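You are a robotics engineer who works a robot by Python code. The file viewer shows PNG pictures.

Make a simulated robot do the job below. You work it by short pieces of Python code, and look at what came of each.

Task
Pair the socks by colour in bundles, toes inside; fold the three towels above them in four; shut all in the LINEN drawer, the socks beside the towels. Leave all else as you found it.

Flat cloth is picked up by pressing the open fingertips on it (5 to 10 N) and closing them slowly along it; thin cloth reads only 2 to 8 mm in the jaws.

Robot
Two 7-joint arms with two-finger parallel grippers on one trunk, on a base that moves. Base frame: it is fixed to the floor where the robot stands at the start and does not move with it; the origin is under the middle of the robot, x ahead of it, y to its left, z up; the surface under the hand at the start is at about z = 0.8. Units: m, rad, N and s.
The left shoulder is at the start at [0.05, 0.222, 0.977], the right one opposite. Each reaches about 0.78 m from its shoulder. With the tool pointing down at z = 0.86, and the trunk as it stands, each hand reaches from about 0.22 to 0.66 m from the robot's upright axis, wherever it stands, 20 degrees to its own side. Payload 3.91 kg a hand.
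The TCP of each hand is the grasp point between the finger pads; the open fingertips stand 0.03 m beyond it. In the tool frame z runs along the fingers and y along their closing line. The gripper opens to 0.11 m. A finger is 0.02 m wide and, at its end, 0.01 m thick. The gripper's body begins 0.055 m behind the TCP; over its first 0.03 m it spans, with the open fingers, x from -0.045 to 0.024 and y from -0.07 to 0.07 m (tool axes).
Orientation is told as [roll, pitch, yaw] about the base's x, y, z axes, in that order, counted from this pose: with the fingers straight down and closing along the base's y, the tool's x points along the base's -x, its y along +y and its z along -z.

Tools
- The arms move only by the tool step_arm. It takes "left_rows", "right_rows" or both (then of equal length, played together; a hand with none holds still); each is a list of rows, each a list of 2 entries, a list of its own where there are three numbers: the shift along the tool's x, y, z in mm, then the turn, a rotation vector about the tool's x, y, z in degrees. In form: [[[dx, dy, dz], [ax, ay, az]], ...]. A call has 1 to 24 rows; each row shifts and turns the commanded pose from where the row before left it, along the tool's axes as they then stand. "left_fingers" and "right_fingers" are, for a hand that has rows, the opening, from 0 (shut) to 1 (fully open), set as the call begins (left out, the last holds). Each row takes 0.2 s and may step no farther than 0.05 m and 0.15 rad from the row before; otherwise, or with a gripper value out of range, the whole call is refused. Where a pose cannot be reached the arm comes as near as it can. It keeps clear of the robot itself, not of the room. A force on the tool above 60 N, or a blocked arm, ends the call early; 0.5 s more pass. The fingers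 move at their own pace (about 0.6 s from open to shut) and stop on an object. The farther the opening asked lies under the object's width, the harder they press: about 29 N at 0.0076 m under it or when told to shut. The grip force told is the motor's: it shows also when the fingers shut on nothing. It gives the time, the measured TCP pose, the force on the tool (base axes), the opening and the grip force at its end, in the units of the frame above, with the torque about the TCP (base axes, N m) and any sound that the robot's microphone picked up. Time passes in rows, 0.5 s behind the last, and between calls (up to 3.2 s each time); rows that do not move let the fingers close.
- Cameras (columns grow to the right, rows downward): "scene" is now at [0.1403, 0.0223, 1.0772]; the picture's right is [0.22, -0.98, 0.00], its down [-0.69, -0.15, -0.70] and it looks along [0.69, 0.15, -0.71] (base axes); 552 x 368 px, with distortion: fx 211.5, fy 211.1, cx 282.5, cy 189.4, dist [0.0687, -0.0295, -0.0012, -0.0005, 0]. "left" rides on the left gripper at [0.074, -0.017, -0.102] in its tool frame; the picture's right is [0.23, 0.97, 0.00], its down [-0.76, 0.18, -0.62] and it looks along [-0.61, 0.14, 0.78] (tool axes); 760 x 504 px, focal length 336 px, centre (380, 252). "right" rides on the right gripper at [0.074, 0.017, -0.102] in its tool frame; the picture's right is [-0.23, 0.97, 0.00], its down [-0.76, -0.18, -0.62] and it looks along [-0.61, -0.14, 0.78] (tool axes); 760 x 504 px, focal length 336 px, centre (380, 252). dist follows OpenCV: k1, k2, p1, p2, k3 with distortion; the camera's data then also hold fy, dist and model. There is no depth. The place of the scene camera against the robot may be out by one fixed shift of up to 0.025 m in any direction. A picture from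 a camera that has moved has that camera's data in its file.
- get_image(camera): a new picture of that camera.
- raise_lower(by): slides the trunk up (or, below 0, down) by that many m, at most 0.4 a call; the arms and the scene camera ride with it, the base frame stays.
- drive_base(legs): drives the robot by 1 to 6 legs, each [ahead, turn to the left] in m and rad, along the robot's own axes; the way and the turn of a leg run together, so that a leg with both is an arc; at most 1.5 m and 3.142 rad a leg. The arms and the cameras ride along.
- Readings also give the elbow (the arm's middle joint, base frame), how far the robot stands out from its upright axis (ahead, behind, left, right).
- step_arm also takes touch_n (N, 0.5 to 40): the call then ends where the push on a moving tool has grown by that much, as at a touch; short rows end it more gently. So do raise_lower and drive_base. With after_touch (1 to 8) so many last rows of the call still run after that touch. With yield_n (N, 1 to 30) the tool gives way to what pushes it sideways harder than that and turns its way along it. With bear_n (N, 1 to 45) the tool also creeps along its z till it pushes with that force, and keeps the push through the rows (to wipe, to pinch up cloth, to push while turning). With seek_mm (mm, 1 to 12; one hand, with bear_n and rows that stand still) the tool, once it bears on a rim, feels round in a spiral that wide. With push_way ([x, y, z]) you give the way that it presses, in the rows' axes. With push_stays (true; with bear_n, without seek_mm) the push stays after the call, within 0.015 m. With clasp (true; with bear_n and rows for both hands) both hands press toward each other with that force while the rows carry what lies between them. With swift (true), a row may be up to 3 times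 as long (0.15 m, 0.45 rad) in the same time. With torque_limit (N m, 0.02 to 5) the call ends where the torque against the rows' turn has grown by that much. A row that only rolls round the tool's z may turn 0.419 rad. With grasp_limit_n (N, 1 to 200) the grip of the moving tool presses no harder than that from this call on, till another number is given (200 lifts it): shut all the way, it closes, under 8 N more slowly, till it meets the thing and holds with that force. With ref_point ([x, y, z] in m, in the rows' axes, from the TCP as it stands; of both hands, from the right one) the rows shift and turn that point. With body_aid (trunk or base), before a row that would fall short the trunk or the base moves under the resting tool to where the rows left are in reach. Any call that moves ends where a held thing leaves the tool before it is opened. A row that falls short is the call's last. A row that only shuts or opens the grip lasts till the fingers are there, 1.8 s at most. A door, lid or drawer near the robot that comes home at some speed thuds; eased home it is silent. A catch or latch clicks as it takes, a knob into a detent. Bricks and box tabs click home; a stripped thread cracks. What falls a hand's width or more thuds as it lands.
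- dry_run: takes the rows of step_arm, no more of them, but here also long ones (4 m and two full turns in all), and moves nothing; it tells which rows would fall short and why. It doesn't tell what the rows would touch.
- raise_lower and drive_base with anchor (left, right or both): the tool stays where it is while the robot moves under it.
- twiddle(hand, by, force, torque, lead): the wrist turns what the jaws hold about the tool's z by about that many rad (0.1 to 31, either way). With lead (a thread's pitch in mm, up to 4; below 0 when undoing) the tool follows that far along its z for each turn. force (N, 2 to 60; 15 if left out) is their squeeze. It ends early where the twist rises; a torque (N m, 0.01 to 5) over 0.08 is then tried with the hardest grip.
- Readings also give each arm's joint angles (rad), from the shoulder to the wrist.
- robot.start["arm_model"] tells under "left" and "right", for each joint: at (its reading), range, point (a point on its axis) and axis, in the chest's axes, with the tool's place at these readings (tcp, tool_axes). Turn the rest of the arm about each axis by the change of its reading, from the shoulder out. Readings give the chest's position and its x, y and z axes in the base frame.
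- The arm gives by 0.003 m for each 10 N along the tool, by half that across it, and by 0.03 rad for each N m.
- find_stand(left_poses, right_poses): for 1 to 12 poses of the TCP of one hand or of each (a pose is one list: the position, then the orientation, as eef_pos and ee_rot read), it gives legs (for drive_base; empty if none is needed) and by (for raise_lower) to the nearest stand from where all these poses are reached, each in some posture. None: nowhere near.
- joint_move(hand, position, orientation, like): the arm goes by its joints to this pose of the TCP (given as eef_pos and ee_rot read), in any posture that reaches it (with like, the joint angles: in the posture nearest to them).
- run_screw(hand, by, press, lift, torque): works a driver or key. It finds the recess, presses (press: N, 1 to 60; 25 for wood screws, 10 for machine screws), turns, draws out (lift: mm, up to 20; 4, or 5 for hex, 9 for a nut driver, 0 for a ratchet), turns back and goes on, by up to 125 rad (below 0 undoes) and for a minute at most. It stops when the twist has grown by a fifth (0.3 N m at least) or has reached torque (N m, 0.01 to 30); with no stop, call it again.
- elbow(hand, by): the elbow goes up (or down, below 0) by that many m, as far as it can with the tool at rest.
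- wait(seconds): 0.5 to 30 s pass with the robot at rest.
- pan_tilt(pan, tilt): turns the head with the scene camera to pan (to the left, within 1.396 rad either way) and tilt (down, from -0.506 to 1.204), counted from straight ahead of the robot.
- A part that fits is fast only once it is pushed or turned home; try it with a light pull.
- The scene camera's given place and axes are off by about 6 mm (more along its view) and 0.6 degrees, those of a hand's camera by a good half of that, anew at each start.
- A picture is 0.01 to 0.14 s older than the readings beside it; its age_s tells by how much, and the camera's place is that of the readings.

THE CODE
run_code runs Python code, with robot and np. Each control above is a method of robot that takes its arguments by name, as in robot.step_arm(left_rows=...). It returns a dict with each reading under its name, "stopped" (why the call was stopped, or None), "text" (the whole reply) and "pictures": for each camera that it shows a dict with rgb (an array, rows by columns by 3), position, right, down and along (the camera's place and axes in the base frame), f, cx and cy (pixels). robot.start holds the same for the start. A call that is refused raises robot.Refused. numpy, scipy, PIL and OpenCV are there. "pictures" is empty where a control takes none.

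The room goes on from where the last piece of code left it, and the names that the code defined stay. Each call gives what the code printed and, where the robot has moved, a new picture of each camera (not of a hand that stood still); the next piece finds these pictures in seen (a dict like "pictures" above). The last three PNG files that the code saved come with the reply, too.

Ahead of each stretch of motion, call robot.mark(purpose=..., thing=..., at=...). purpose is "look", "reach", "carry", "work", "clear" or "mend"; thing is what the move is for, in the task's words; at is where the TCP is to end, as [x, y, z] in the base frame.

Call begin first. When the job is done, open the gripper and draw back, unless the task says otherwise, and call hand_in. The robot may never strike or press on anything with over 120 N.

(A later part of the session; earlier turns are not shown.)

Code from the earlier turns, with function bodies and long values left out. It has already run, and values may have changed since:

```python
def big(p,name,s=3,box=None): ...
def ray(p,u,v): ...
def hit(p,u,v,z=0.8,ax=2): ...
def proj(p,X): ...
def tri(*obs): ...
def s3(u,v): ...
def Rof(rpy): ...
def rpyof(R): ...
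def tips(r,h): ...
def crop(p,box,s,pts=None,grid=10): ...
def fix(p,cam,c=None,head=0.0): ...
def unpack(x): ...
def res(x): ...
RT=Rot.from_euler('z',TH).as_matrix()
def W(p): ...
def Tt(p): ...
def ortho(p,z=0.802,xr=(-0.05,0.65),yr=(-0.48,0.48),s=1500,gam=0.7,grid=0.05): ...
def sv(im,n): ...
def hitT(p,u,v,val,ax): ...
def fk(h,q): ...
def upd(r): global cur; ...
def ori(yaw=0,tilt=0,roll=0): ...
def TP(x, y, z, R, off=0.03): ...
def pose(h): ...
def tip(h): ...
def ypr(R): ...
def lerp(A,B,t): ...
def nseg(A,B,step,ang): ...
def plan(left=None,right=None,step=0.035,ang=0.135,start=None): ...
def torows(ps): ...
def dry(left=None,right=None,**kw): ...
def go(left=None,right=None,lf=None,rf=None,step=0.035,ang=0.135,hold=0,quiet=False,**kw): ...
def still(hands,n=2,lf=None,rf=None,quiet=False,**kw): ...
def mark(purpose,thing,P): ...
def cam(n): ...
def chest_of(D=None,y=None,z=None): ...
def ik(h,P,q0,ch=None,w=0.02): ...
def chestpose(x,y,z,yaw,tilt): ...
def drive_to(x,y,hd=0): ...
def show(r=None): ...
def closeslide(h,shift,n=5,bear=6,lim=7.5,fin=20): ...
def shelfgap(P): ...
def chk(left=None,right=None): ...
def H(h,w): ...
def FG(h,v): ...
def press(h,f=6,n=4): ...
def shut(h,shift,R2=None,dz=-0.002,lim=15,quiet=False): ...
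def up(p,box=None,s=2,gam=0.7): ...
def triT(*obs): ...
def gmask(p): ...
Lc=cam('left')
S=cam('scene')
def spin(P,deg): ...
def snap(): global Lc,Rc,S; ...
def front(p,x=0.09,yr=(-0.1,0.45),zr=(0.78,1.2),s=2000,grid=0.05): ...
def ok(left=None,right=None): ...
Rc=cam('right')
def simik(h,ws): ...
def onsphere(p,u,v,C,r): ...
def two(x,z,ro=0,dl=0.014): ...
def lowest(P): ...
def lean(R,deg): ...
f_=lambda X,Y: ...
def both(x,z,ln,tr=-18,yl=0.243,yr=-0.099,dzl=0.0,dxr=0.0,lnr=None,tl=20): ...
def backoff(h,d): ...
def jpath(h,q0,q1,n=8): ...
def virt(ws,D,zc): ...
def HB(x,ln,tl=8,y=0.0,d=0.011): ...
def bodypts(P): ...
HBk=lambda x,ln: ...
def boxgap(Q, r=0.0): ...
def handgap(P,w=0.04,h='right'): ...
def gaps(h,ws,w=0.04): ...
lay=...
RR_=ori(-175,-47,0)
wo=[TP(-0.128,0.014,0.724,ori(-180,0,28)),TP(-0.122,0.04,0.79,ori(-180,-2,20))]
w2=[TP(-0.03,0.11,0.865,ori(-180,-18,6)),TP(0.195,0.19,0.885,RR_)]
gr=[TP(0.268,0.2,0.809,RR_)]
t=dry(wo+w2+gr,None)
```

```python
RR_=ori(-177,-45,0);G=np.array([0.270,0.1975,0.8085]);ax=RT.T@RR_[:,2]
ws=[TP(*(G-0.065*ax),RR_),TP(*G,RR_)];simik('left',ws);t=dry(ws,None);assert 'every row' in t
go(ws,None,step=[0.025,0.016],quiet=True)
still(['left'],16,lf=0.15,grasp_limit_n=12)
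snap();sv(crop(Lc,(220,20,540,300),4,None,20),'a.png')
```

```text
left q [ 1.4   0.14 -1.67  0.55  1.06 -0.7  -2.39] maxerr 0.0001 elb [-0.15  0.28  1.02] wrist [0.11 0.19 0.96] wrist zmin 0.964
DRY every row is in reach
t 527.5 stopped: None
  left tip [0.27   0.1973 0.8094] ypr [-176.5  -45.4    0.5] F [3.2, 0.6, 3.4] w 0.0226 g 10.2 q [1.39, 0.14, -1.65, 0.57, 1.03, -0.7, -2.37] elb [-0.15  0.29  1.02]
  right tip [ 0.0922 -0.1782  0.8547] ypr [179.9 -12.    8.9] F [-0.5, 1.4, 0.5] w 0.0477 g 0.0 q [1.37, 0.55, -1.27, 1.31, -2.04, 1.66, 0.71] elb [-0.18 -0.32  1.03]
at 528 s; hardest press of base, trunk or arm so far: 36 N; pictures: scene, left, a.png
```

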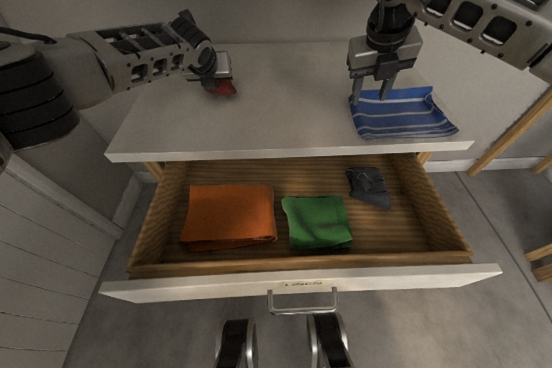

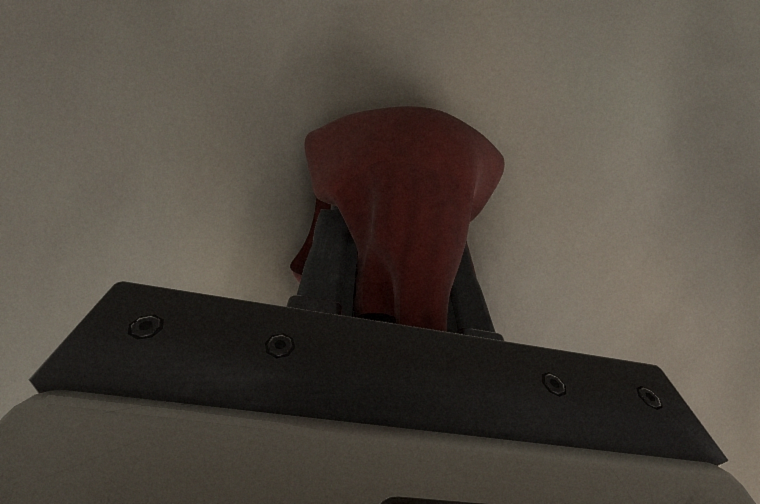

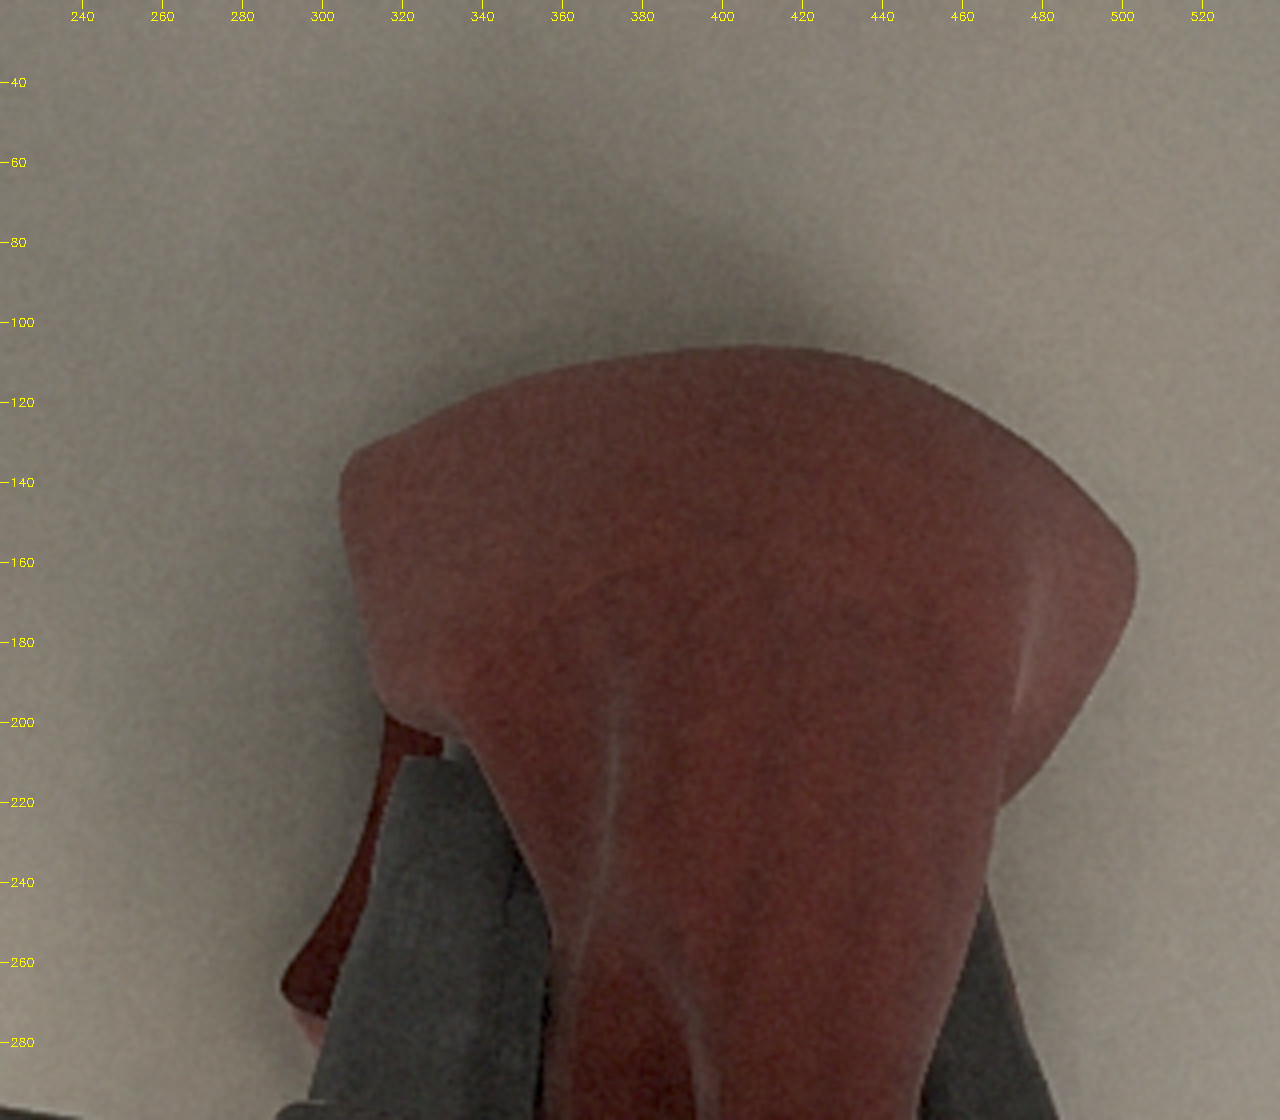

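```python
sv(ortho(S,0.69,(-0.25,0.07),(-0.31,0.06),3000,0.6,0.02),'a.png')
up_=[TP(0.245,0.195,0.86,RR_),TP(0.08,0.08,0.90,ori(-195,-42,0))]
for yw,tl,sp,x in((-270,-42,20,-0.158),(-270,-42,-20,-0.158),(-270,-38,-15,-0.158),(-275,-40,-25,-0.16),(-262,-36,-10,-0.155)):
    Pe=TP(x,-0.243,0.70,spin((0,ori(yw,tl,0)),sp)[1]);ax=RT.T@Pe[1][:,2]
    mid=TP(x+0.01,-0.16,0.83,Pe[1])
    ws=up_+[TP(-0.08,-0.07,0.88,ori(-230,-38,0)),mid,Pe]
    print(yw,tl,sp,'closing',np.round(RT.T@Pe[1][:,1],2),'gap',handgap(Pe,0.022,'left'),handgap(Pe,0.085,'left'),end=' ');simik('left',ws);dry(ws,None)
```

```text
-270 -42 20 closing [-0.94  0.25 -0.23] gap 0.0 0.0 left q [ 1.47 -0.37 -2.27  1.28  1.21 -0.17 -2.97] maxerr 0.0126 elb [-0.17  0.14  1.04] wrist [-0.17 -0.09  0.86] wrist zmin 0.861
DRY left hand would fall short: row 5 (row 5: joint 2 at its end (1 is at the shoulder); short by 0.056 m and 0.0 rad; another posture of the arm reaches the last pose; with body_aid the robot looks for a place from which the rows are in reach)
-270 -42 -20 closing [-0.94 -0.25  0.23] gap 0.0 0.0 left q [ 1.15 -0.23 -1.85  1.21  1.27 -0.54 -2.85] maxerr 0.0001 elb [-0.19  0.18  0.95] wrist [-0.16 -0.1   0.86] wrist zmin 0.863
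DRY every row is in reach
-270 -38 -15 closing [-0.97 -0.2   0.16] gap 0.0 0.0 left q [ 1.18 -0.27 -1.86  1.18  1.31 -0.61 -2.93] maxerr 0.0001 elb [-0.19  0.17  0.96] wrist [-0.16 -0.11  0.87] wrist zmin 0.873
DRY every row is in reach
-275 -40 -25 closing [-0.93 -0.24  0.27] gap 0.0 0.0 left q [ 1.2  -0.27 -1.9   1.15  1.5  -0.55 -2.97] maxerr 0.0002 elb [-0.18  0.17  0.97] wrist [-0.15 -0.1   0.87] wrist zmin 0.869
DRY every row is in reach
-262 -36 -10 closing [-0.96 -0.28  0.1 ] gap 0.0 0.0 left q [ 1.2  -0.3  -1.89  1.21  1.14 -0.65 -2.71] maxerr 0.0001 elb [-0.19  0.16  0.97] wrist [-0.17 -0.11  0.88] wrist zmin 0.878
DRY every row is in reach
at 528 s; hardest press of base, trunk or arm so far: 36 N; pictures: scene, a.png
```

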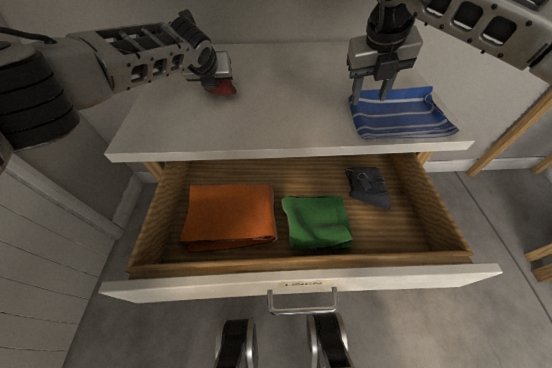

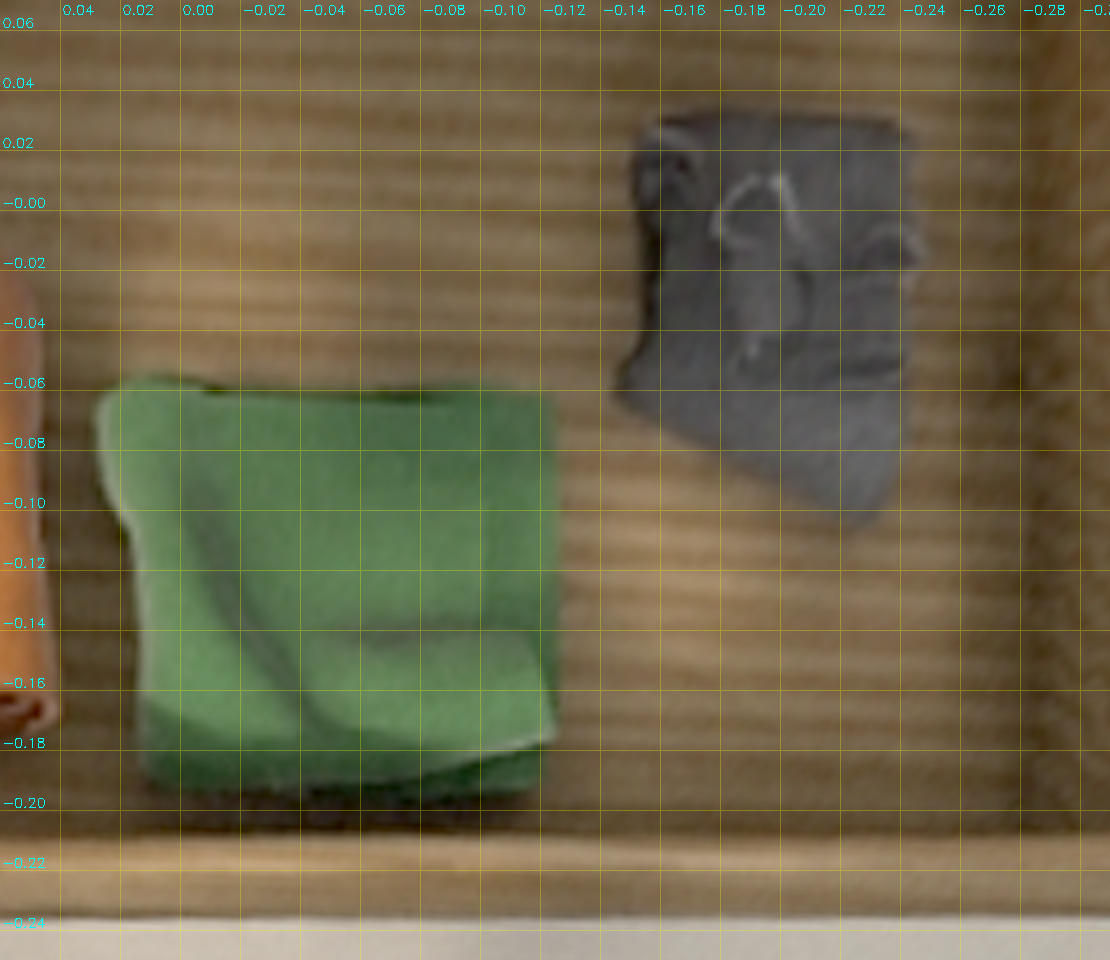

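```python
res=[]
q_seed=[1.15,-0.23,-1.85,1.21,1.27,-0.54,-2.8]
for yw in(-255,-265,-272,-280,-288):
  for tl in(-26,-32,-38):
    for sp in(0,-12,-24,-36):
      for x in(-0.15,-0.16):
        Pe=TP(x,-0.24,0.706,spin((0,ori(yw,tl,0)),sp)[1]);g_=handgap(Pe,0.085,'left')
        if g_<0.004:continue
        q,e,_=ik('left',Pe,q_seed)
        if e<0.001:res.append((x,yw,tl,sp,g_,np.round(q[[1,3,6]],2).tolist(),np.round(RT.T@Pe[1][:,1],2).tolist()))
for r_ in res:print(r_)
```

```text
(-0.15, -255, -26, -12, np.float64(0.007), [-0.37, 1.11, -2.69], [-0.9, -0.43, 0.09])
(-0.15, -255, -26, -24, np.float64(0.009), [-0.37, 1.11, -2.48], [-0.79, -0.59, 0.18])
(-0.16, -255, -26, -24, np.float64(0.009), [-0.37, 1.15, -2.44], [-0.79, -0.59, 0.18])
(-0.15, -255, -26, -36, np.float64(0.004), [-0.37, 1.11, -2.28], [-0.64, -0.72, 0.26])
(-0.16, -255, -26, -36, np.float64(0.004), [-0.37, 1.15, -2.22], [-0.64, -0.72, 0.26])
(-0.15, -255, -32, -24, np.float64(0.006), [-0.33, 1.21, -2.3], [-0.79, -0.57, 0.22])
(-0.16, -255, -32, -24, np.float64(0.004), [-0.33, 1.24, -2.26], [-0.79, -0.57, 0.22])
(-0.15, -255, -32, -36, np.float64(0.006), [-0.32, 1.21, -2.12], [-0.65, -0.69, 0.31])
(-0.16, -255, -32, -36, np.float64(0.006), [-0.32, 1.24, -2.08], [-0.65, -0.69, 0.31])
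(-0.15, -255, -38, -36, np.float64(0.006), [-0.25, 1.28, -2.06], [-0.66, -0.66, 0.36])
(-0.15, -265, -26, -12, np.float64(0.008), [-0.37, 1.06, -2.94], [-0.96, -0.27, 0.09])
(-0.16, -265, -26, -12, np.float64(0.005), [-0.37, 1.1, -2.9], [-0.96, -0.27, 0.09])
(-0.15, -265, -26, -24, np.float64(0.014), [-0.37, 1.06, -2.73], [-0.88, -0.44, 0.18])
(-0.16, -265, -26, -24, np.float64(0.008), [-0.37, 1.1, -2.67], [-0.88, -0.44, 0.18])
(-0.15, -265, -26, -36, np.float64(0.009), [-0.37, 1.06, -2.55], [-0.76, -0.6, 0.26])
(-0.16, -265, -26, -36, np.float64(0.009), [-0.36, 1.1, -2.5], [-0.76, -0.6, 0.26])
(-0.15, -265, -32, -24, np.float64(0.008), [-0.32, 1.15, -2.63], [-0.88, -0.42, 0.22])
(-0.16, -265, -32, -24, np.float64(0.006), [-0.32, 1.19, -2.58], [-0.88, -0.42, 0.22])
(-0.15, -265, -32, -36, np.float64(0.011), [-0.32, 1.15, -2.43], [-0.76, -0.57, 0.31])
(-0.16, -265, -32, -36, np.float64(0.011), [-0.31, 1.19, -2.38], [-0.76, -0.57, 0.31])
(-0.15, -265, -38, -36, np.float64(0.01), [-0.25, 1.22, -2.4], [-0.77, -0.53, 0.36])
(-0.16, -265, -38, -36, np.float64(0.005), [-0.25, 1.25, -2.35], [-0.77, -0.53, 0.36])
(-0.16, -272, -26, -24, np.float64(0.009), [-0.37, 1.05, -2.88], [-0.93, -0.33, 0.18])
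(-0.16, -272, -26, -36, np.float64(0.013), [-0.37, 1.05, -2.68], [-0.83, -0.5, 0.26])
(-0.15, -272, -32, -24, np.float64(0.01), [-0.33, 1.1, -2.88], [-0.93, -0.31, 0.22])
(-0.16, -272, -32, -24, np.float64(0.008), [-0.32, 1.14, -2.83], [-0.93, -0.31, 0.22])
(-0.15, -272, -32, -36, np.float64(0.015), [-0.32, 1.1, -2.68], [-0.83, -0.47, 0.31])
(-0.16, -272, -32, -36, np.float64(0.013), [-0.32, 1.14, -2.63], [-0.83, -0.47, 0.31])
(-0.15, -272, -38, -24, np.float64(0.004), [-0.26, 1.16, -2.89], [-0.92, -0.29, 0.25])
(-0.15, -272, -38, -36, np.float64(0.012), [-0.26, 1.16, -2.69], [-0.82, -0.43, 0.36])
(-0.16, -272, -38, -36, np.float64(0.008), [-0.25, 1.2, -2.63], [-0.82, -0.43, 0.36])
(-0.15, -280, -32, -36, np.float64(0.02), [-0.34, 1.01, -2.96], [-0.88, -0.35, 0.31])
(-0.16, -280, -32, -36, np.float64(0.012), [-0.34, 1.06, -2.91], [-0.88, -0.35, 0.31])
(-0.16, -280, -38, -36, np.float64(0.012), [-0.27, 1.11, -2.96], [-0.88, -0.32, 0.36])
at 528 s; hardest press of base, trunk or arm so far: 36 N; pictures: none, as the robot has not moved
```

```python
RE=spin((0,ori(-272,-33,0)),-24)[1]
Pe=TP(-0.159,-0.230,0.705,RE)
ws=[TP(0.24,0.195,0.86,RR_),TP(0.07,0.08,0.895,ori(-197,-42,0)),TP(-0.08,-0.07,0.875,ori(-232,-36,0)),TP(-0.148,-0.165,0.79,RE),Pe]
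simik('left',ws);t=dry(ws,None);assert 'every row' in t;print(gaps('left',ws,0.022),handgap(Pe,0.075,'left'))
mark('carry','red socks',Pe)
go(ws,None,lf=0.1,step=[0.018,0.03,0.03,0.025,0.014],grasp_limit_n=14)
snap();sv(crop(S,(280,130,480,290),5,None,20),'a.png')
```

```text
left q [ 1.2  -0.27 -1.82  1.19  1.34 -0.74 -2.82] maxerr 0.0001 elb [-0.18  0.17  0.97] wrist [-0.15 -0.11  0.89] wrist zmin 0.889
DRY every row is in reach
[np.float64(0.007), np.float64(0.056), np.float64(0.078), np.float64(0.065), np.float64(0.006)] 0.006
rows 32
t 534.9 stopped: None
  left tip [-0.1594 -0.2291  0.7028] ypr [115.8 -29.8  14.7] F [-0.1, 3.2, 1.2] w 0.0178 g 11.5 q [1.19, -0.27, -1.83, 1.19, 1.33, -0.73, -2.82] elb [-0.18  0.17  0.97]
  right tip [ 0.0923 -0.1782  0.8546] ypr [179.9 -12.    8.9] F [0.5, 0.8, 0.2] w 0.0477 g 0.0 q [1.37, 0.55, -1.27, 1.31, -2.05, 1.66, 0.71] elb [-0.18 -0.32  1.03]
at 535 s; hardest press of base, trunk or arm so far: 36 N; pictures: scene, left, a.png
```

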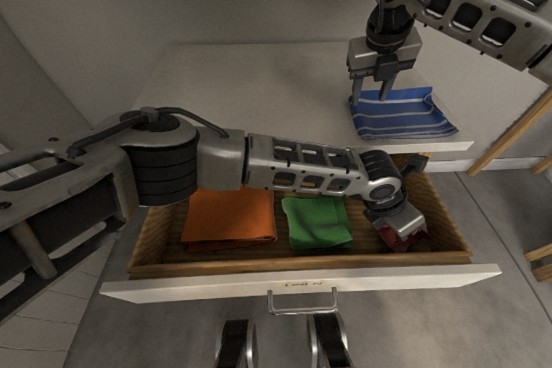

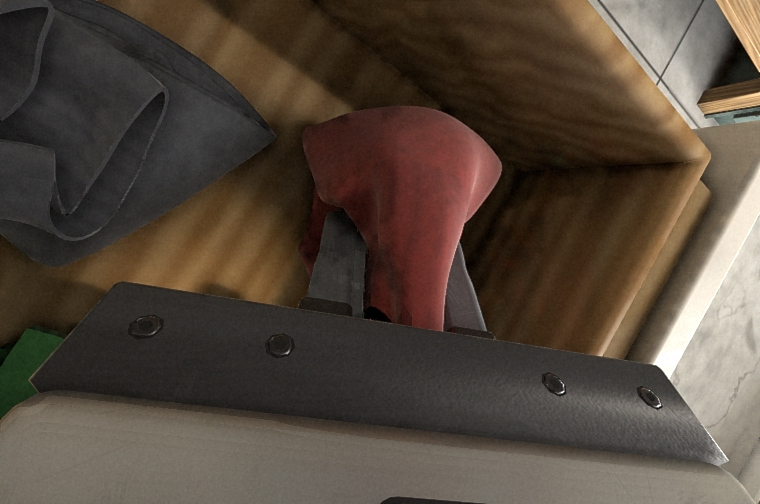

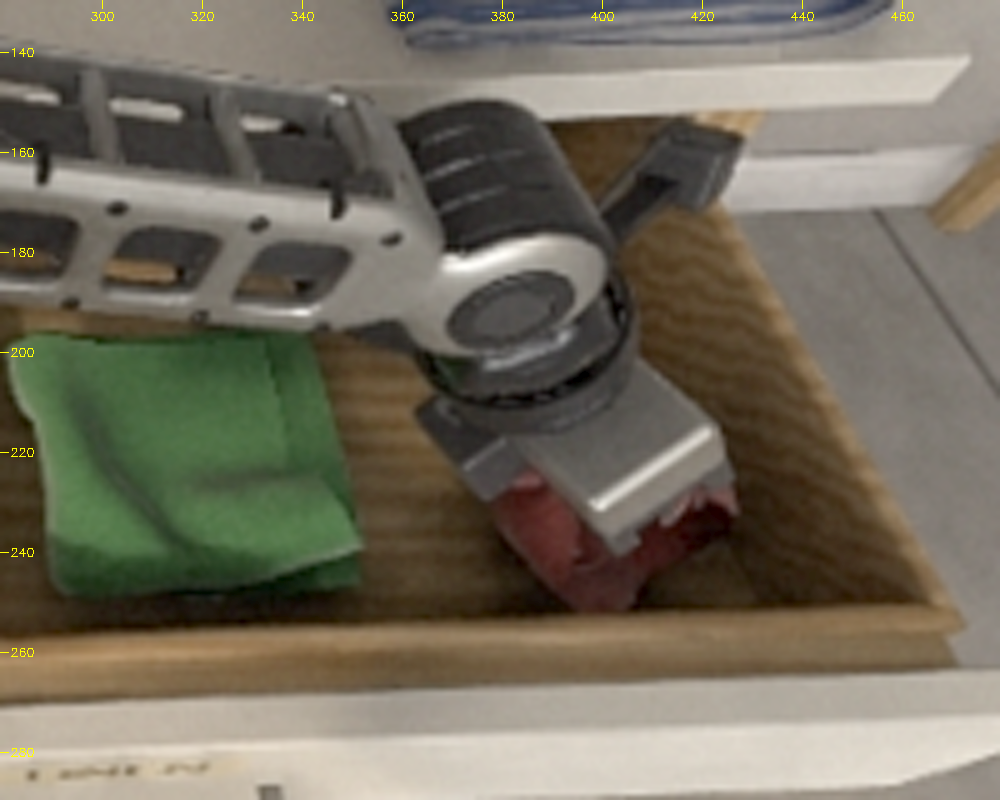

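```python
mark('clear','red socks',TP(-0.14,-0.15,0.80,RE))
still(['left'],3,lf=0.7,grasp_limit_n=200)
snap();sv(crop(Lc,(220,20,580,330),3,None,20),'a.png')
```

```text
t 536.1 stopped: None
  left tip [-0.1594 -0.2291  0.7028] ypr [115.9 -29.8  14.7] F [-0.1, 3.1, 1.5] w 0.0773 g 0.1 q [1.19, -0.27, -1.83, 1.19, 1.33, -0.73, -2.82] elb [-0.18  0.17  0.97]
  right tip [ 0.0923 -0.1782  0.8546] ypr [179.9 -12.    8.9] F [0.5, 0.7, 0.0] w 0.0477 g 0.0 q [1.37, 0.55, -1.27, 1.31, -2.05, 1.66, 0.71] elb [-0.18 -0.32  1.03]
at 536 s; hardest press of base, trunk or arm so far: 36 N; pictures: scene, left, a.png
```

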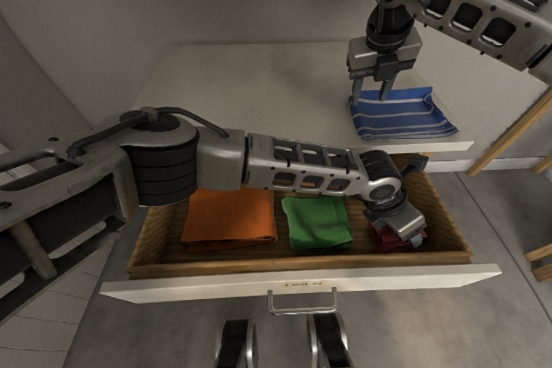

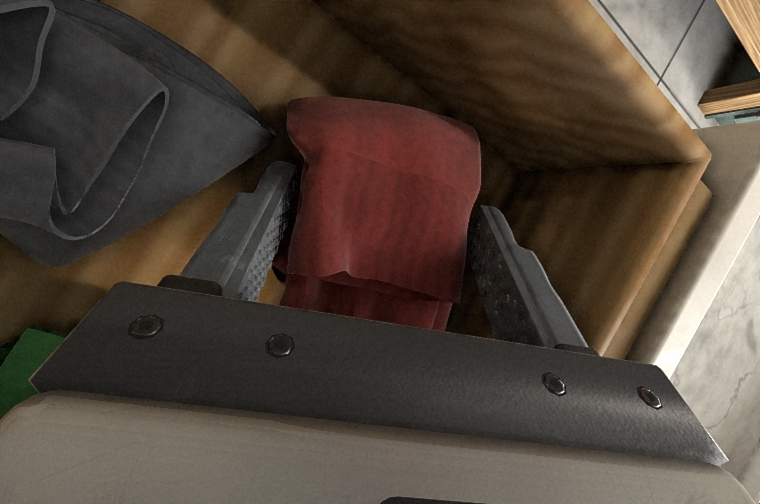

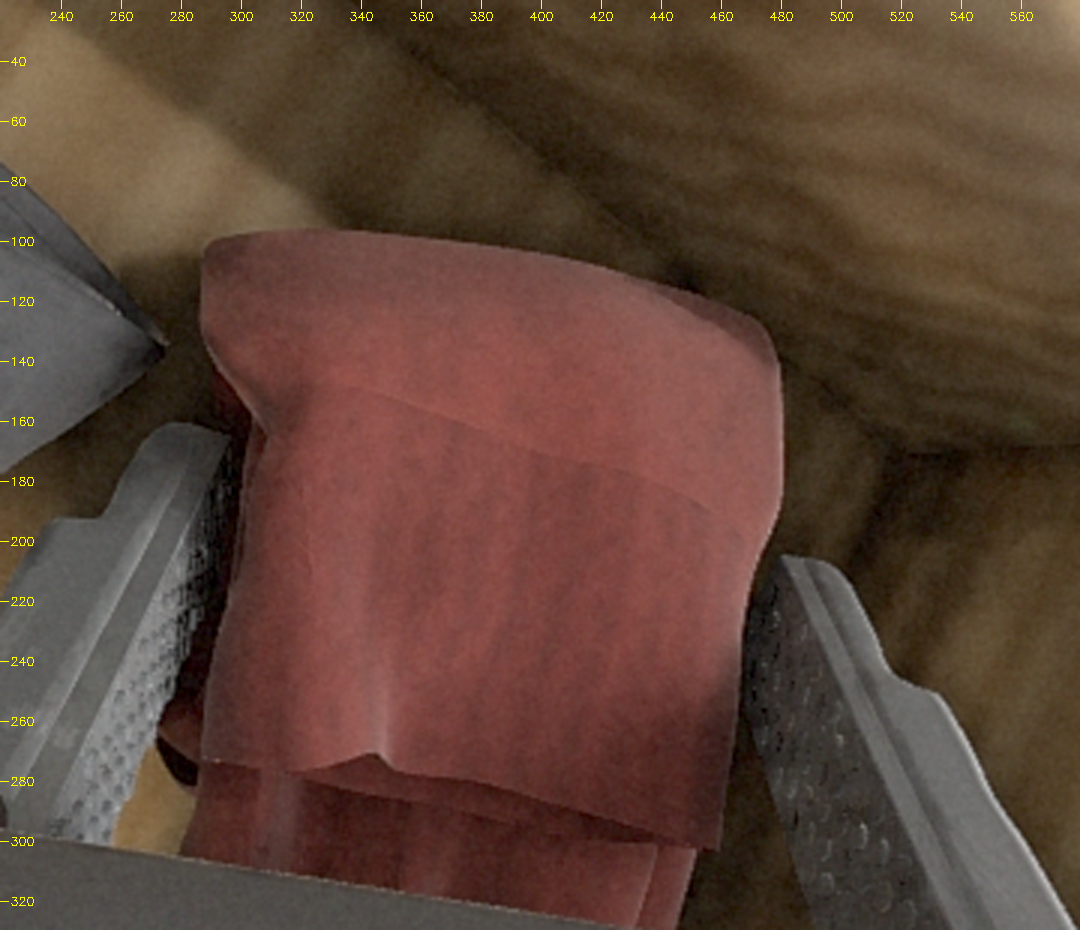

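```python
b1=backoff('left',0.04);b1=(b1[0]+RT@[0.004,0.006,0],b1[1]);b2=TP(-0.148,-0.15,0.795,RE)
ws=[b1,b2,TP(-0.2,-0.06,0.825,ori(-180,0,10)),TP(-0.314,0.01,0.80,lean(ori(-90,2,0),-2))]
simik('left',ws);t=dry(ws,None);assert 'every row' in t;print(gaps('left',ws,0.085),gaps('left',ws,0.022))
go(ws[:2],None,lf=0.77,step=[0.012,0.022],quiet=True)
L0=cam('left')
mark('reach','LINEN drawer',HB(-0.31,10,14,0.018,0.011))
go(ws[2:],None,lf=0.2,step=0.03)
snap();sv(crop(S,(270,140,470,280),6,None,20),'a.png');sv(crop(L0,(140,0,620,300),2.5,None,20),'b.png');sv(ortho(Rc,0.808,(0.0,0.2),(-0.30,-0.11),4500,0.6,0.02),'c.png')
```

```text
left q [ 1.4   0.05 -1.71  2.26  1.36 -1.52  0.64] maxerr 0.0 elb [-0.15  0.26  1.02] wrist [-0.31  0.02  1.02] wrist zmin 0.899
DRY every row is in reach
[np.float64(0.007), np.float64(0.016), np.float64(0.052), np.float64(0.03)] [np.float64(0.007), np.float64(0.042), np.float64(0.062), np.float64(0.034)]
rows 22
t 543.0 stopped: None
  left tip [-0.3141  0.0098  0.8005] ypr [-90.    1.9  -2.4] F [1.2, 0.2, 0.3] w 0.0222 g 0.0 q [1.43, 0.05, -1.72, 2.25, 1.38, -1.49, 0.64] elb [-0.15  0.26  1.03]
  right tip [ 0.0924 -0.1781  0.8546] ypr [179.9 -12.    8.9] F [1.0, 1.4, -0.3] w 0.0477 g 0.0 q [1.37, 0.55, -1.27, 1.31, -2.04, 1.66, 0.71] elb [-0.18 -0.32  1.03]
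at 543 s; hardest press of base, trunk or arm so far: 36 N; pictures: scene, left, a.png, b.png, c.png
```

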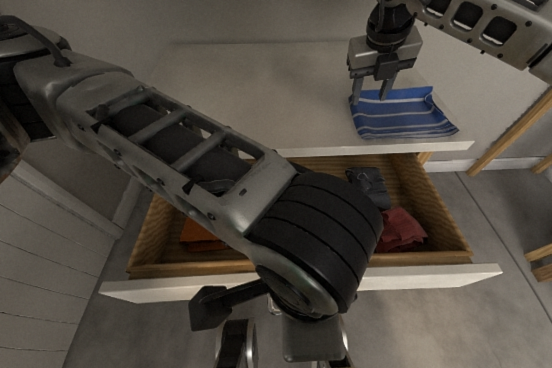

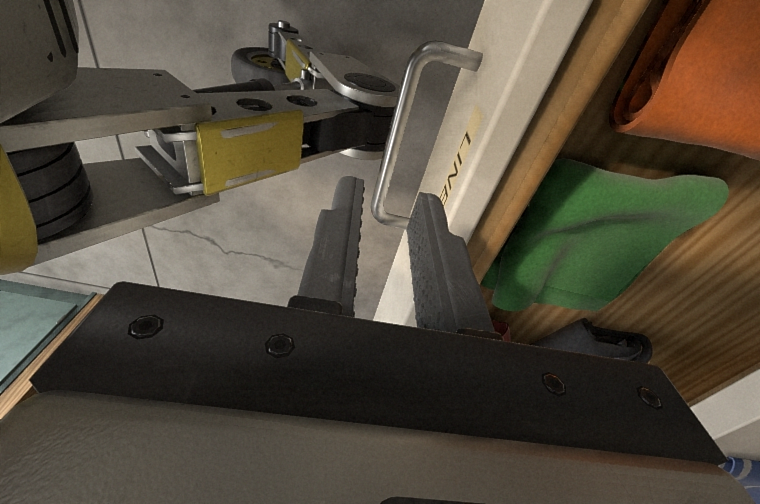

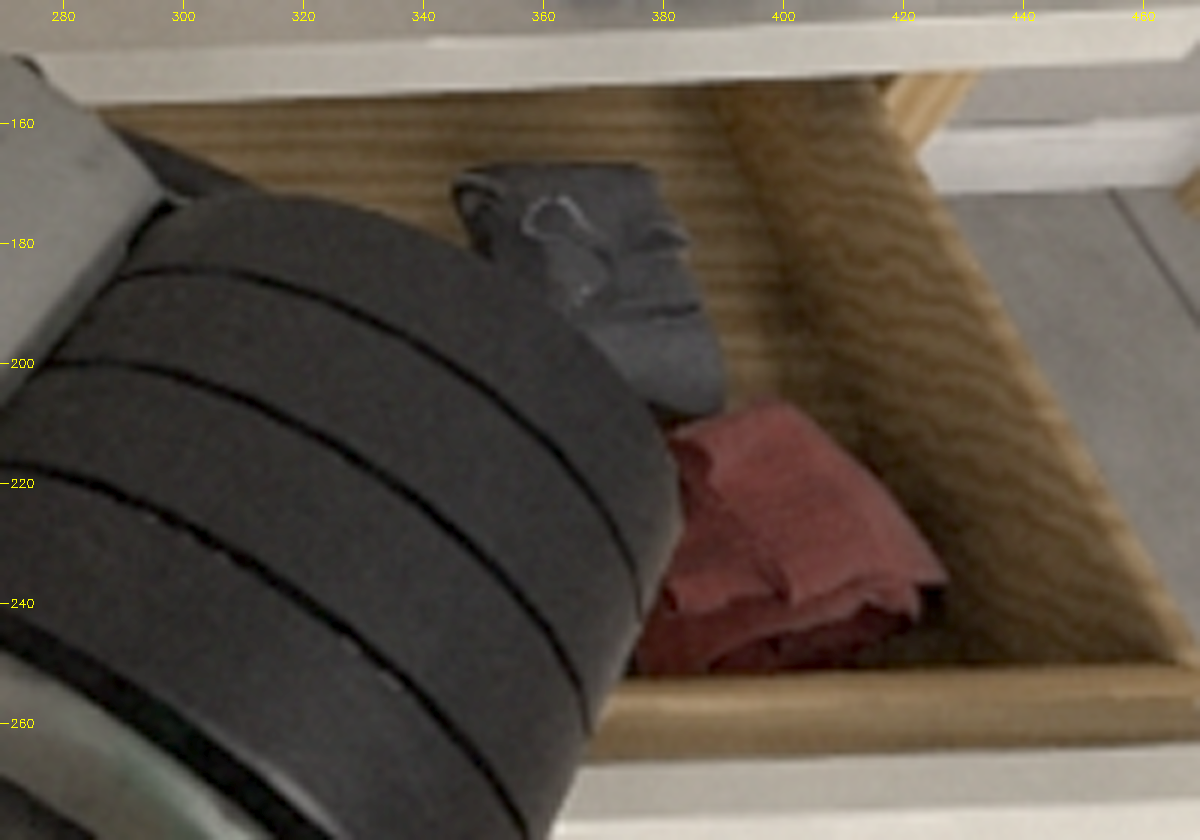

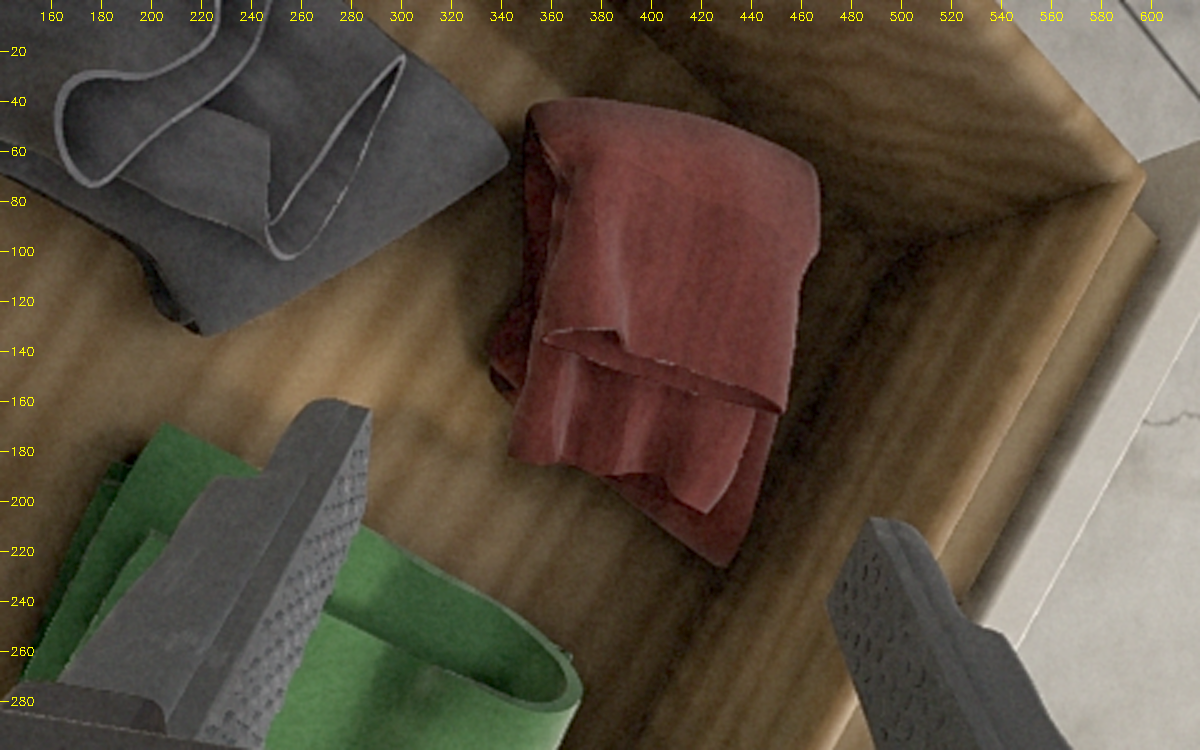

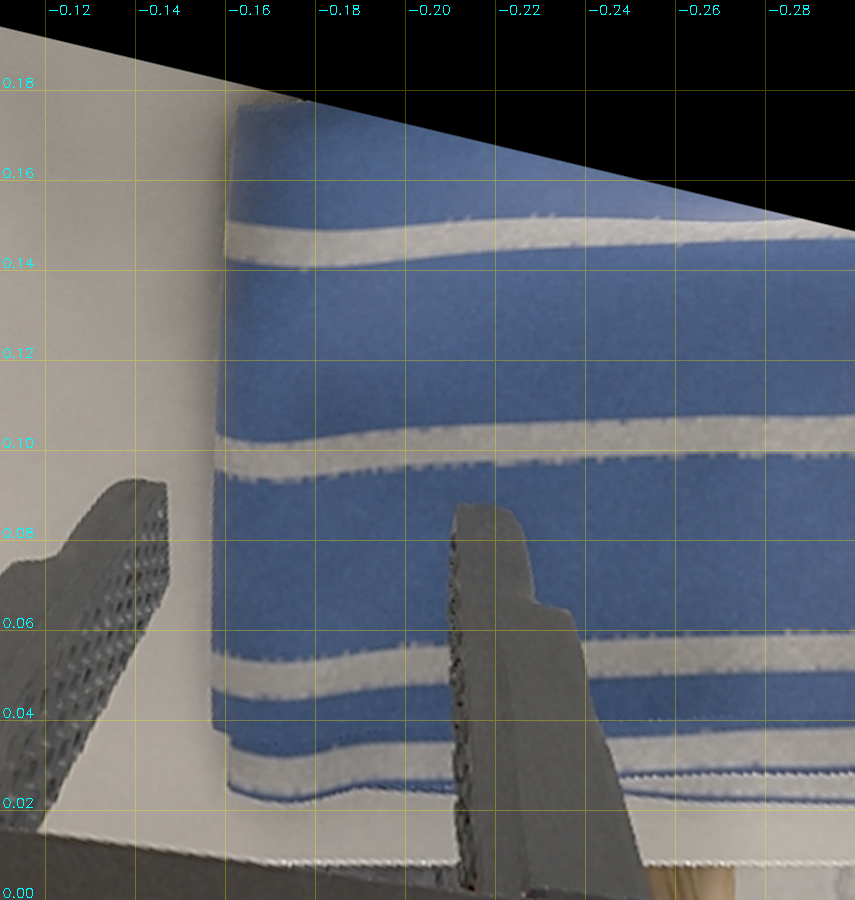

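```python
print([np.round(hitT(Lc,u,v,0.7045,2),4) for u,v in((406,90),(384,185))])
h1=HB(-0.31,10,14,0.018,0.011)
ws=[TP(-0.3145,0.014,0.74,lean(ori(-90,8,0),7)),h1]
simik('left',ws);t=dry(ws,None);assert 'every row' in t;print(gaps('left',ws,0.022))
go(ws,None,step=[0.02,0.012])
snap()
```

```text
[array([-0.3103,  0.0334,  0.7045]), array([-0.3082, -0.0339,  0.7045])]
left q [ 1.26  0.11 -2.14  2.29  0.62 -1.31  0.81] maxerr 0.0 elb [-0.16  0.28  0.98] wrist [-0.35  0.07  0.9 ] wrist zmin 0.904
DRY every row is in reach
[np.float64(0.01), np.float64(0.005)]
rows 8
t 545.1 stopped: None
  left tip [-0.3077  0.015   0.6944] ypr [-92.4  13.7  10.7] F [0.6, 2.2, 2.3] w 0.0222 g 0.0 q [1.26, 0.11, -2.15, 2.29, 0.62, -1.32, 0.82] elb [-0.16  0.28  0.98]
  right tip [ 0.0923 -0.1783  0.8546] ypr [179.9 -12.    8.9] F [0.6, 1.6, -0.1] w 0.0477 g 0.0 q [1.37, 0.55, -1.27, 1.31, -2.05, 1.66, 0.71] elb [-0.18 -0.32  1.03]
at 545 s; hardest press of base, trunk or arm so far: 36 N; pictures: scene, left
```

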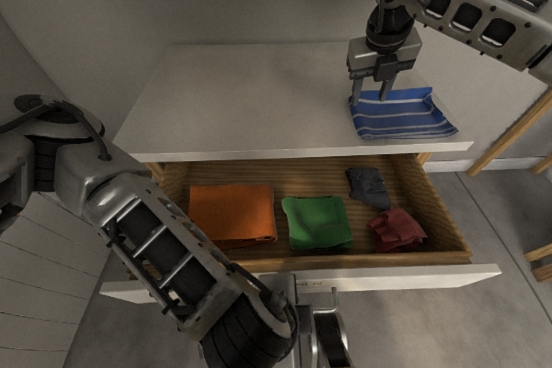

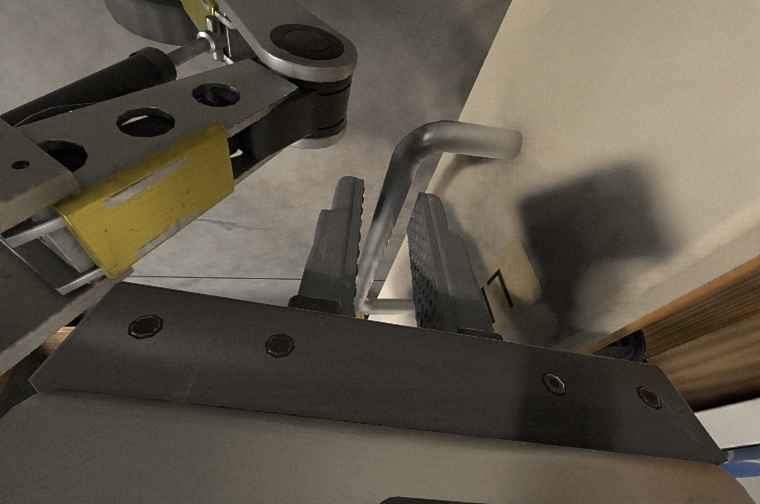

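```python
mark('clear','blue towel',pose('left'))
r=upd(robot.elbow(hand='left',by=-0.132));show()
RB=ori(179,-12,8)
ws=[TP(0.098,-0.177,0.825,RB),TP(0.101,-0.177,0.8085,RB)]
t=dry(None,ws);assert 'every row' in t
mark('reach','blue towel',ws[-1])
go(None,ws,step=[0.018,0.009],quiet=True)
still(['right'],3,bear_n=6)
snap()
```

```text
t 546.5 stopped: None
  left tip [-0.3082  0.0154  0.6947] ypr [-92.6  13.7  10.4] F [0.4, 1.5, 1.1] w 0.0222 g 0.0 q [0.65, 0.33, -1.68, 2.29, 0.4, -1.64, 0.24] elb [-0.27  0.34  0.85]
  right tip [ 0.0924 -0.1781  0.8551] ypr [179.9 -12.1   8.8] F [1.2, 1.3, 0.1] w 0.0477 g 0.1 q [1.37, 0.55, -1.27, 1.31, -2.05, 1.66, 0.71] elb [-0.18 -0.32  1.03]
DRY every row is in reach
t 548.5 stopped: None
  left tip [-0.3079  0.0154  0.6946] ypr [-92.4  13.8  10.7] F [0.3, 1.6, 1.0] w 0.0222 g 0.1 q [0.65, 0.33, -1.69, 2.29, 0.39, -1.64, 0.25] elb [-0.27  0.34  0.85]
  right tip [ 0.1011 -0.1766  0.8072] ypr [179.2 -11.5   7.8] F [-2.8, 1.3, 6.2] w 0.0474 g 0.1 q [1.3, 0.51, -1.29, 1.21, -2.07, 1.55, 0.69] elb [-0.18 -0.31  1.01]
at 549 s; hardest press of base, trunk or arm so far: 36 N; pictures: scene, right
```

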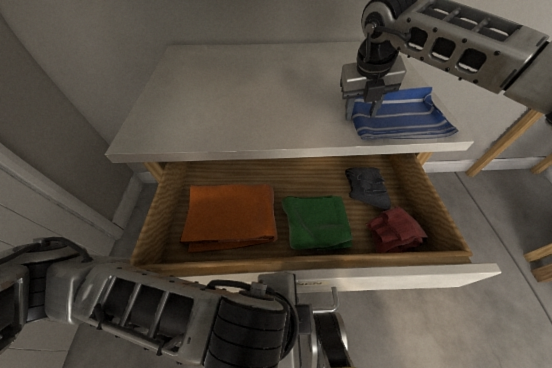

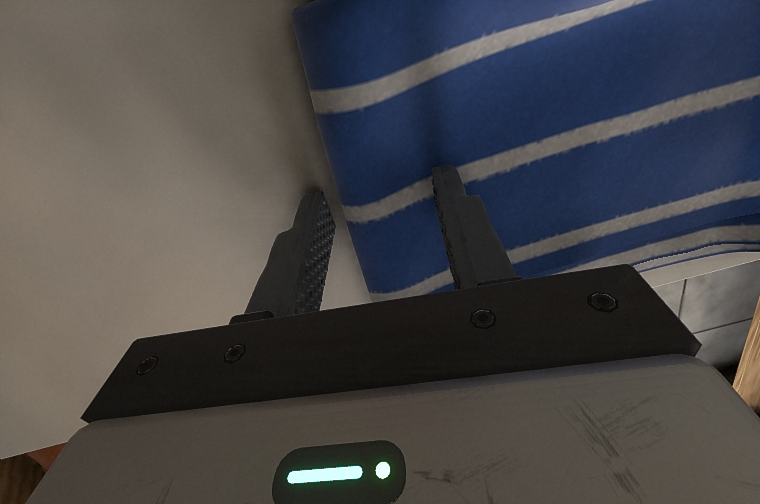

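```python
mark('work','blue towel',TP(0.101,-0.193,0.805,ori(179,-12,16)))
shut('right',[0,-0.017],R2=ori(179,-12,16),dz=-0.003,lim=22)
snap();sv(crop(Rc,(220,0,560,320),3,None,20),'a.png')
```

```text
rows 10
t 550.6 stopped: None
  left tip [-0.308   0.0156  0.6947] ypr [-92.4  13.8  10.7] F [0.3, 1.5, 1.0] w 0.0222 g 0.1 q [0.65, 0.33, -1.69, 2.29, 0.39, -1.64, 0.25] elb [-0.27  0.34  0.85]
  right tip [ 0.1018 -0.191   0.8067] ypr [178.7 -12.6  15.8] F [1.0, 6.5, 10.0] w 0.0096 g 19.7 q [1.32, 0.48, -1.35, 1.2, -2.16, 1.6, 0.75] elb [-0.18 -0.3   1.02]
at 551 s; hardest press of base, trunk or arm so far: 36 N; pictures: scene, right, a.png
```

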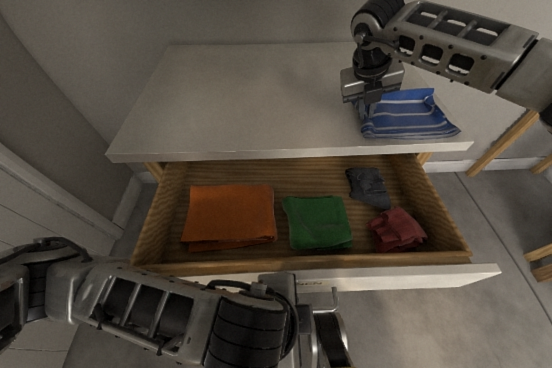

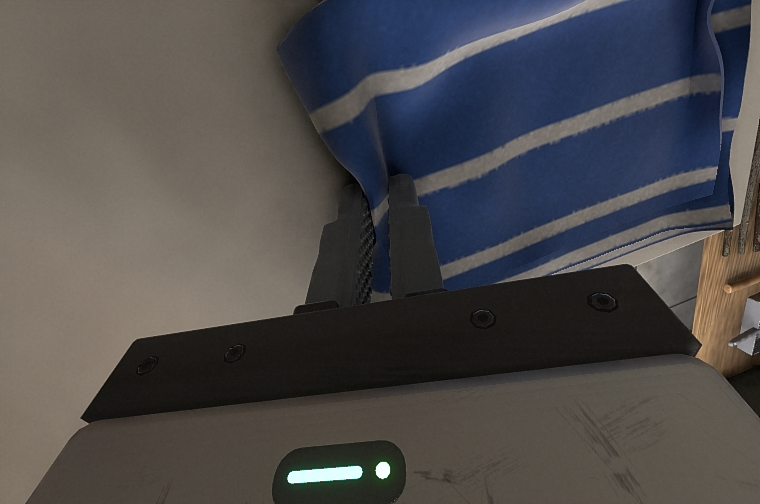

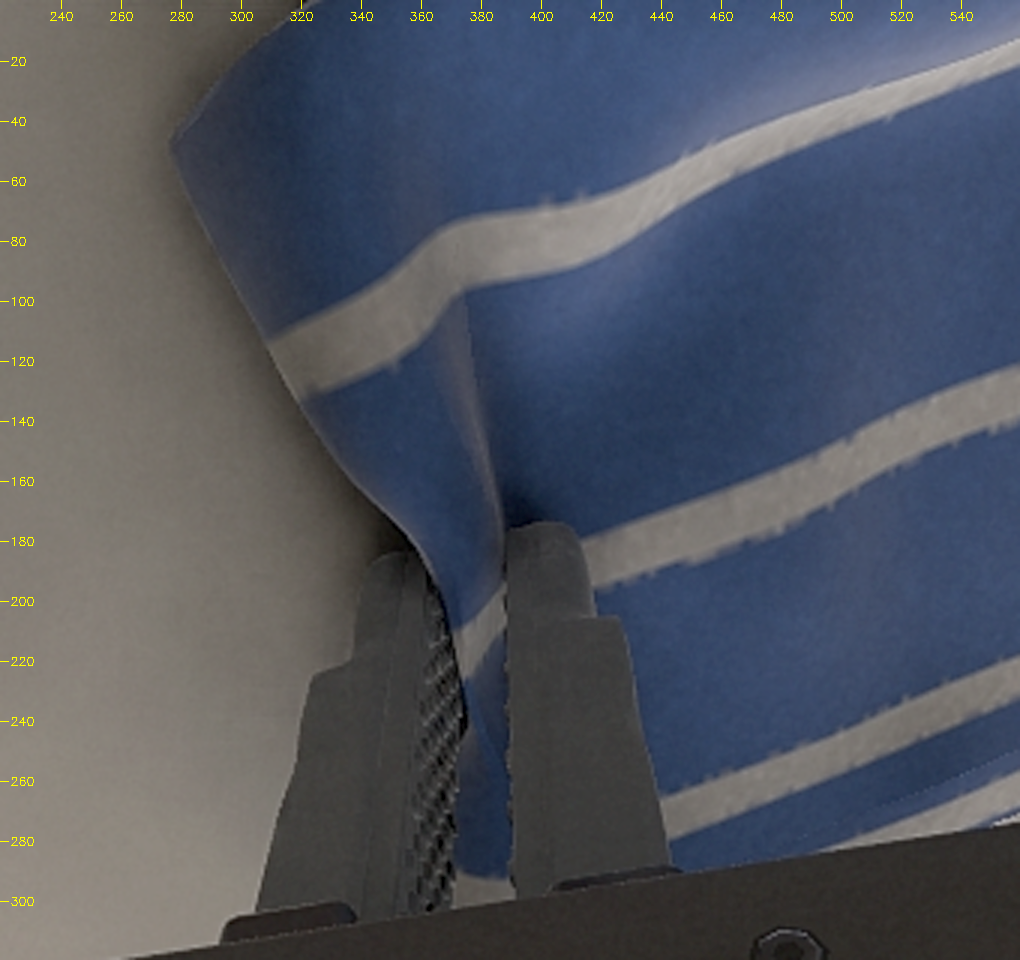

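```python
ws=[TP(0.10,-0.215,0.86,ori(179,-12,14)),TP(0.10,-0.27,0.95,ori(180,-12,5)),TP(0.09,-0.28,1.012,ori(180,-12,0)),TP(0.0,-0.05,1.015,ori(180,-12,-5)),TP(-0.09,0.19,0.99,ori(180,-12,-12)),TP(-0.099,0.25,0.96,ori(180,-12,-15)),TP(-0.099,0.258,0.915,ori(180,-12,-15))]
lay=[TP(-0.099,0.245,0.89,ori(180,-12,-15)),TP(-0.099,0.165,0.81,ori(180,-12,-22)),TP(-0.099,0.08,0.728,ori(180,-12,-32))]
simik('right',ws);simik('right',ws+lay);t=dry(None,ws+lay);print(gaps('right',ws+lay,0.01)[1:])
```

```text
right q [ 1.47 -0.28 -1.31  1.32 -1.94  1.55  1.52] maxerr 0.0 elb [-0.16 -0.08  1.06] wrist [-0.14  0.2   1.12] wrist zmin 1.032
right q [ 0.99  0.53 -1.48  1.89 -2.18  0.94  1.32] maxerr 0.0 elb [-0.22 -0.31  0.93] wrist [-0.14 -0.04  0.91] wrist zmin 0.911
DRY every row is in reach
[np.float64(0.064), np.float64(0.153), np.float64(0.21), np.float64(0.204), np.float64(0.181), np.float64(0.144), np.float64(0.125), np.float64(0.088), np.float64(0.032)]
at 551 s; hardest press of base, trunk or arm so far: 36 N; pictures: scene
```

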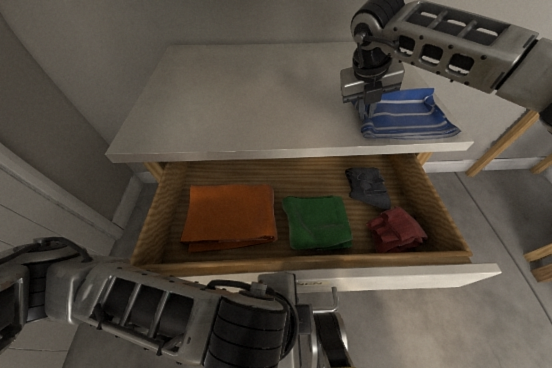

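```python
mark('carry','blue towel',lay[-1])
go(None,ws,rf=0,step=[0.02,0.022,0.02,0.026,0.026,0.016,0.012],grasp_limit_n=200)
snap();sv(crop(S,(60,60,300,280),4,None,20),'a.png')
```

```text
rows 41
t 559.7 stopped: None
  left tip [-0.3076  0.0153  0.6945] ypr [-92.4  13.7  10.6] F [-0.5, 1.3, 1.6] w 0.0222 g 0.1 q [0.65, 0.33, -1.68, 2.29, 0.4, -1.64, 0.25] elb [-0.27  0.34  0.85]
  right tip [-0.0972  0.255   0.9075] ypr [-179.8  -11.6  -14.6] F [1.0, 1.8, 0.1] w 0.0078 g 14.1 q [1.59, -0.25, -1.46, 1.32, -1.78, 1.43, 1.55] elb [-0.16 -0.09  1.08]
at 560 s; hardest press of base, trunk or arm so far: 36 N; pictures: scene, right, a.png
```

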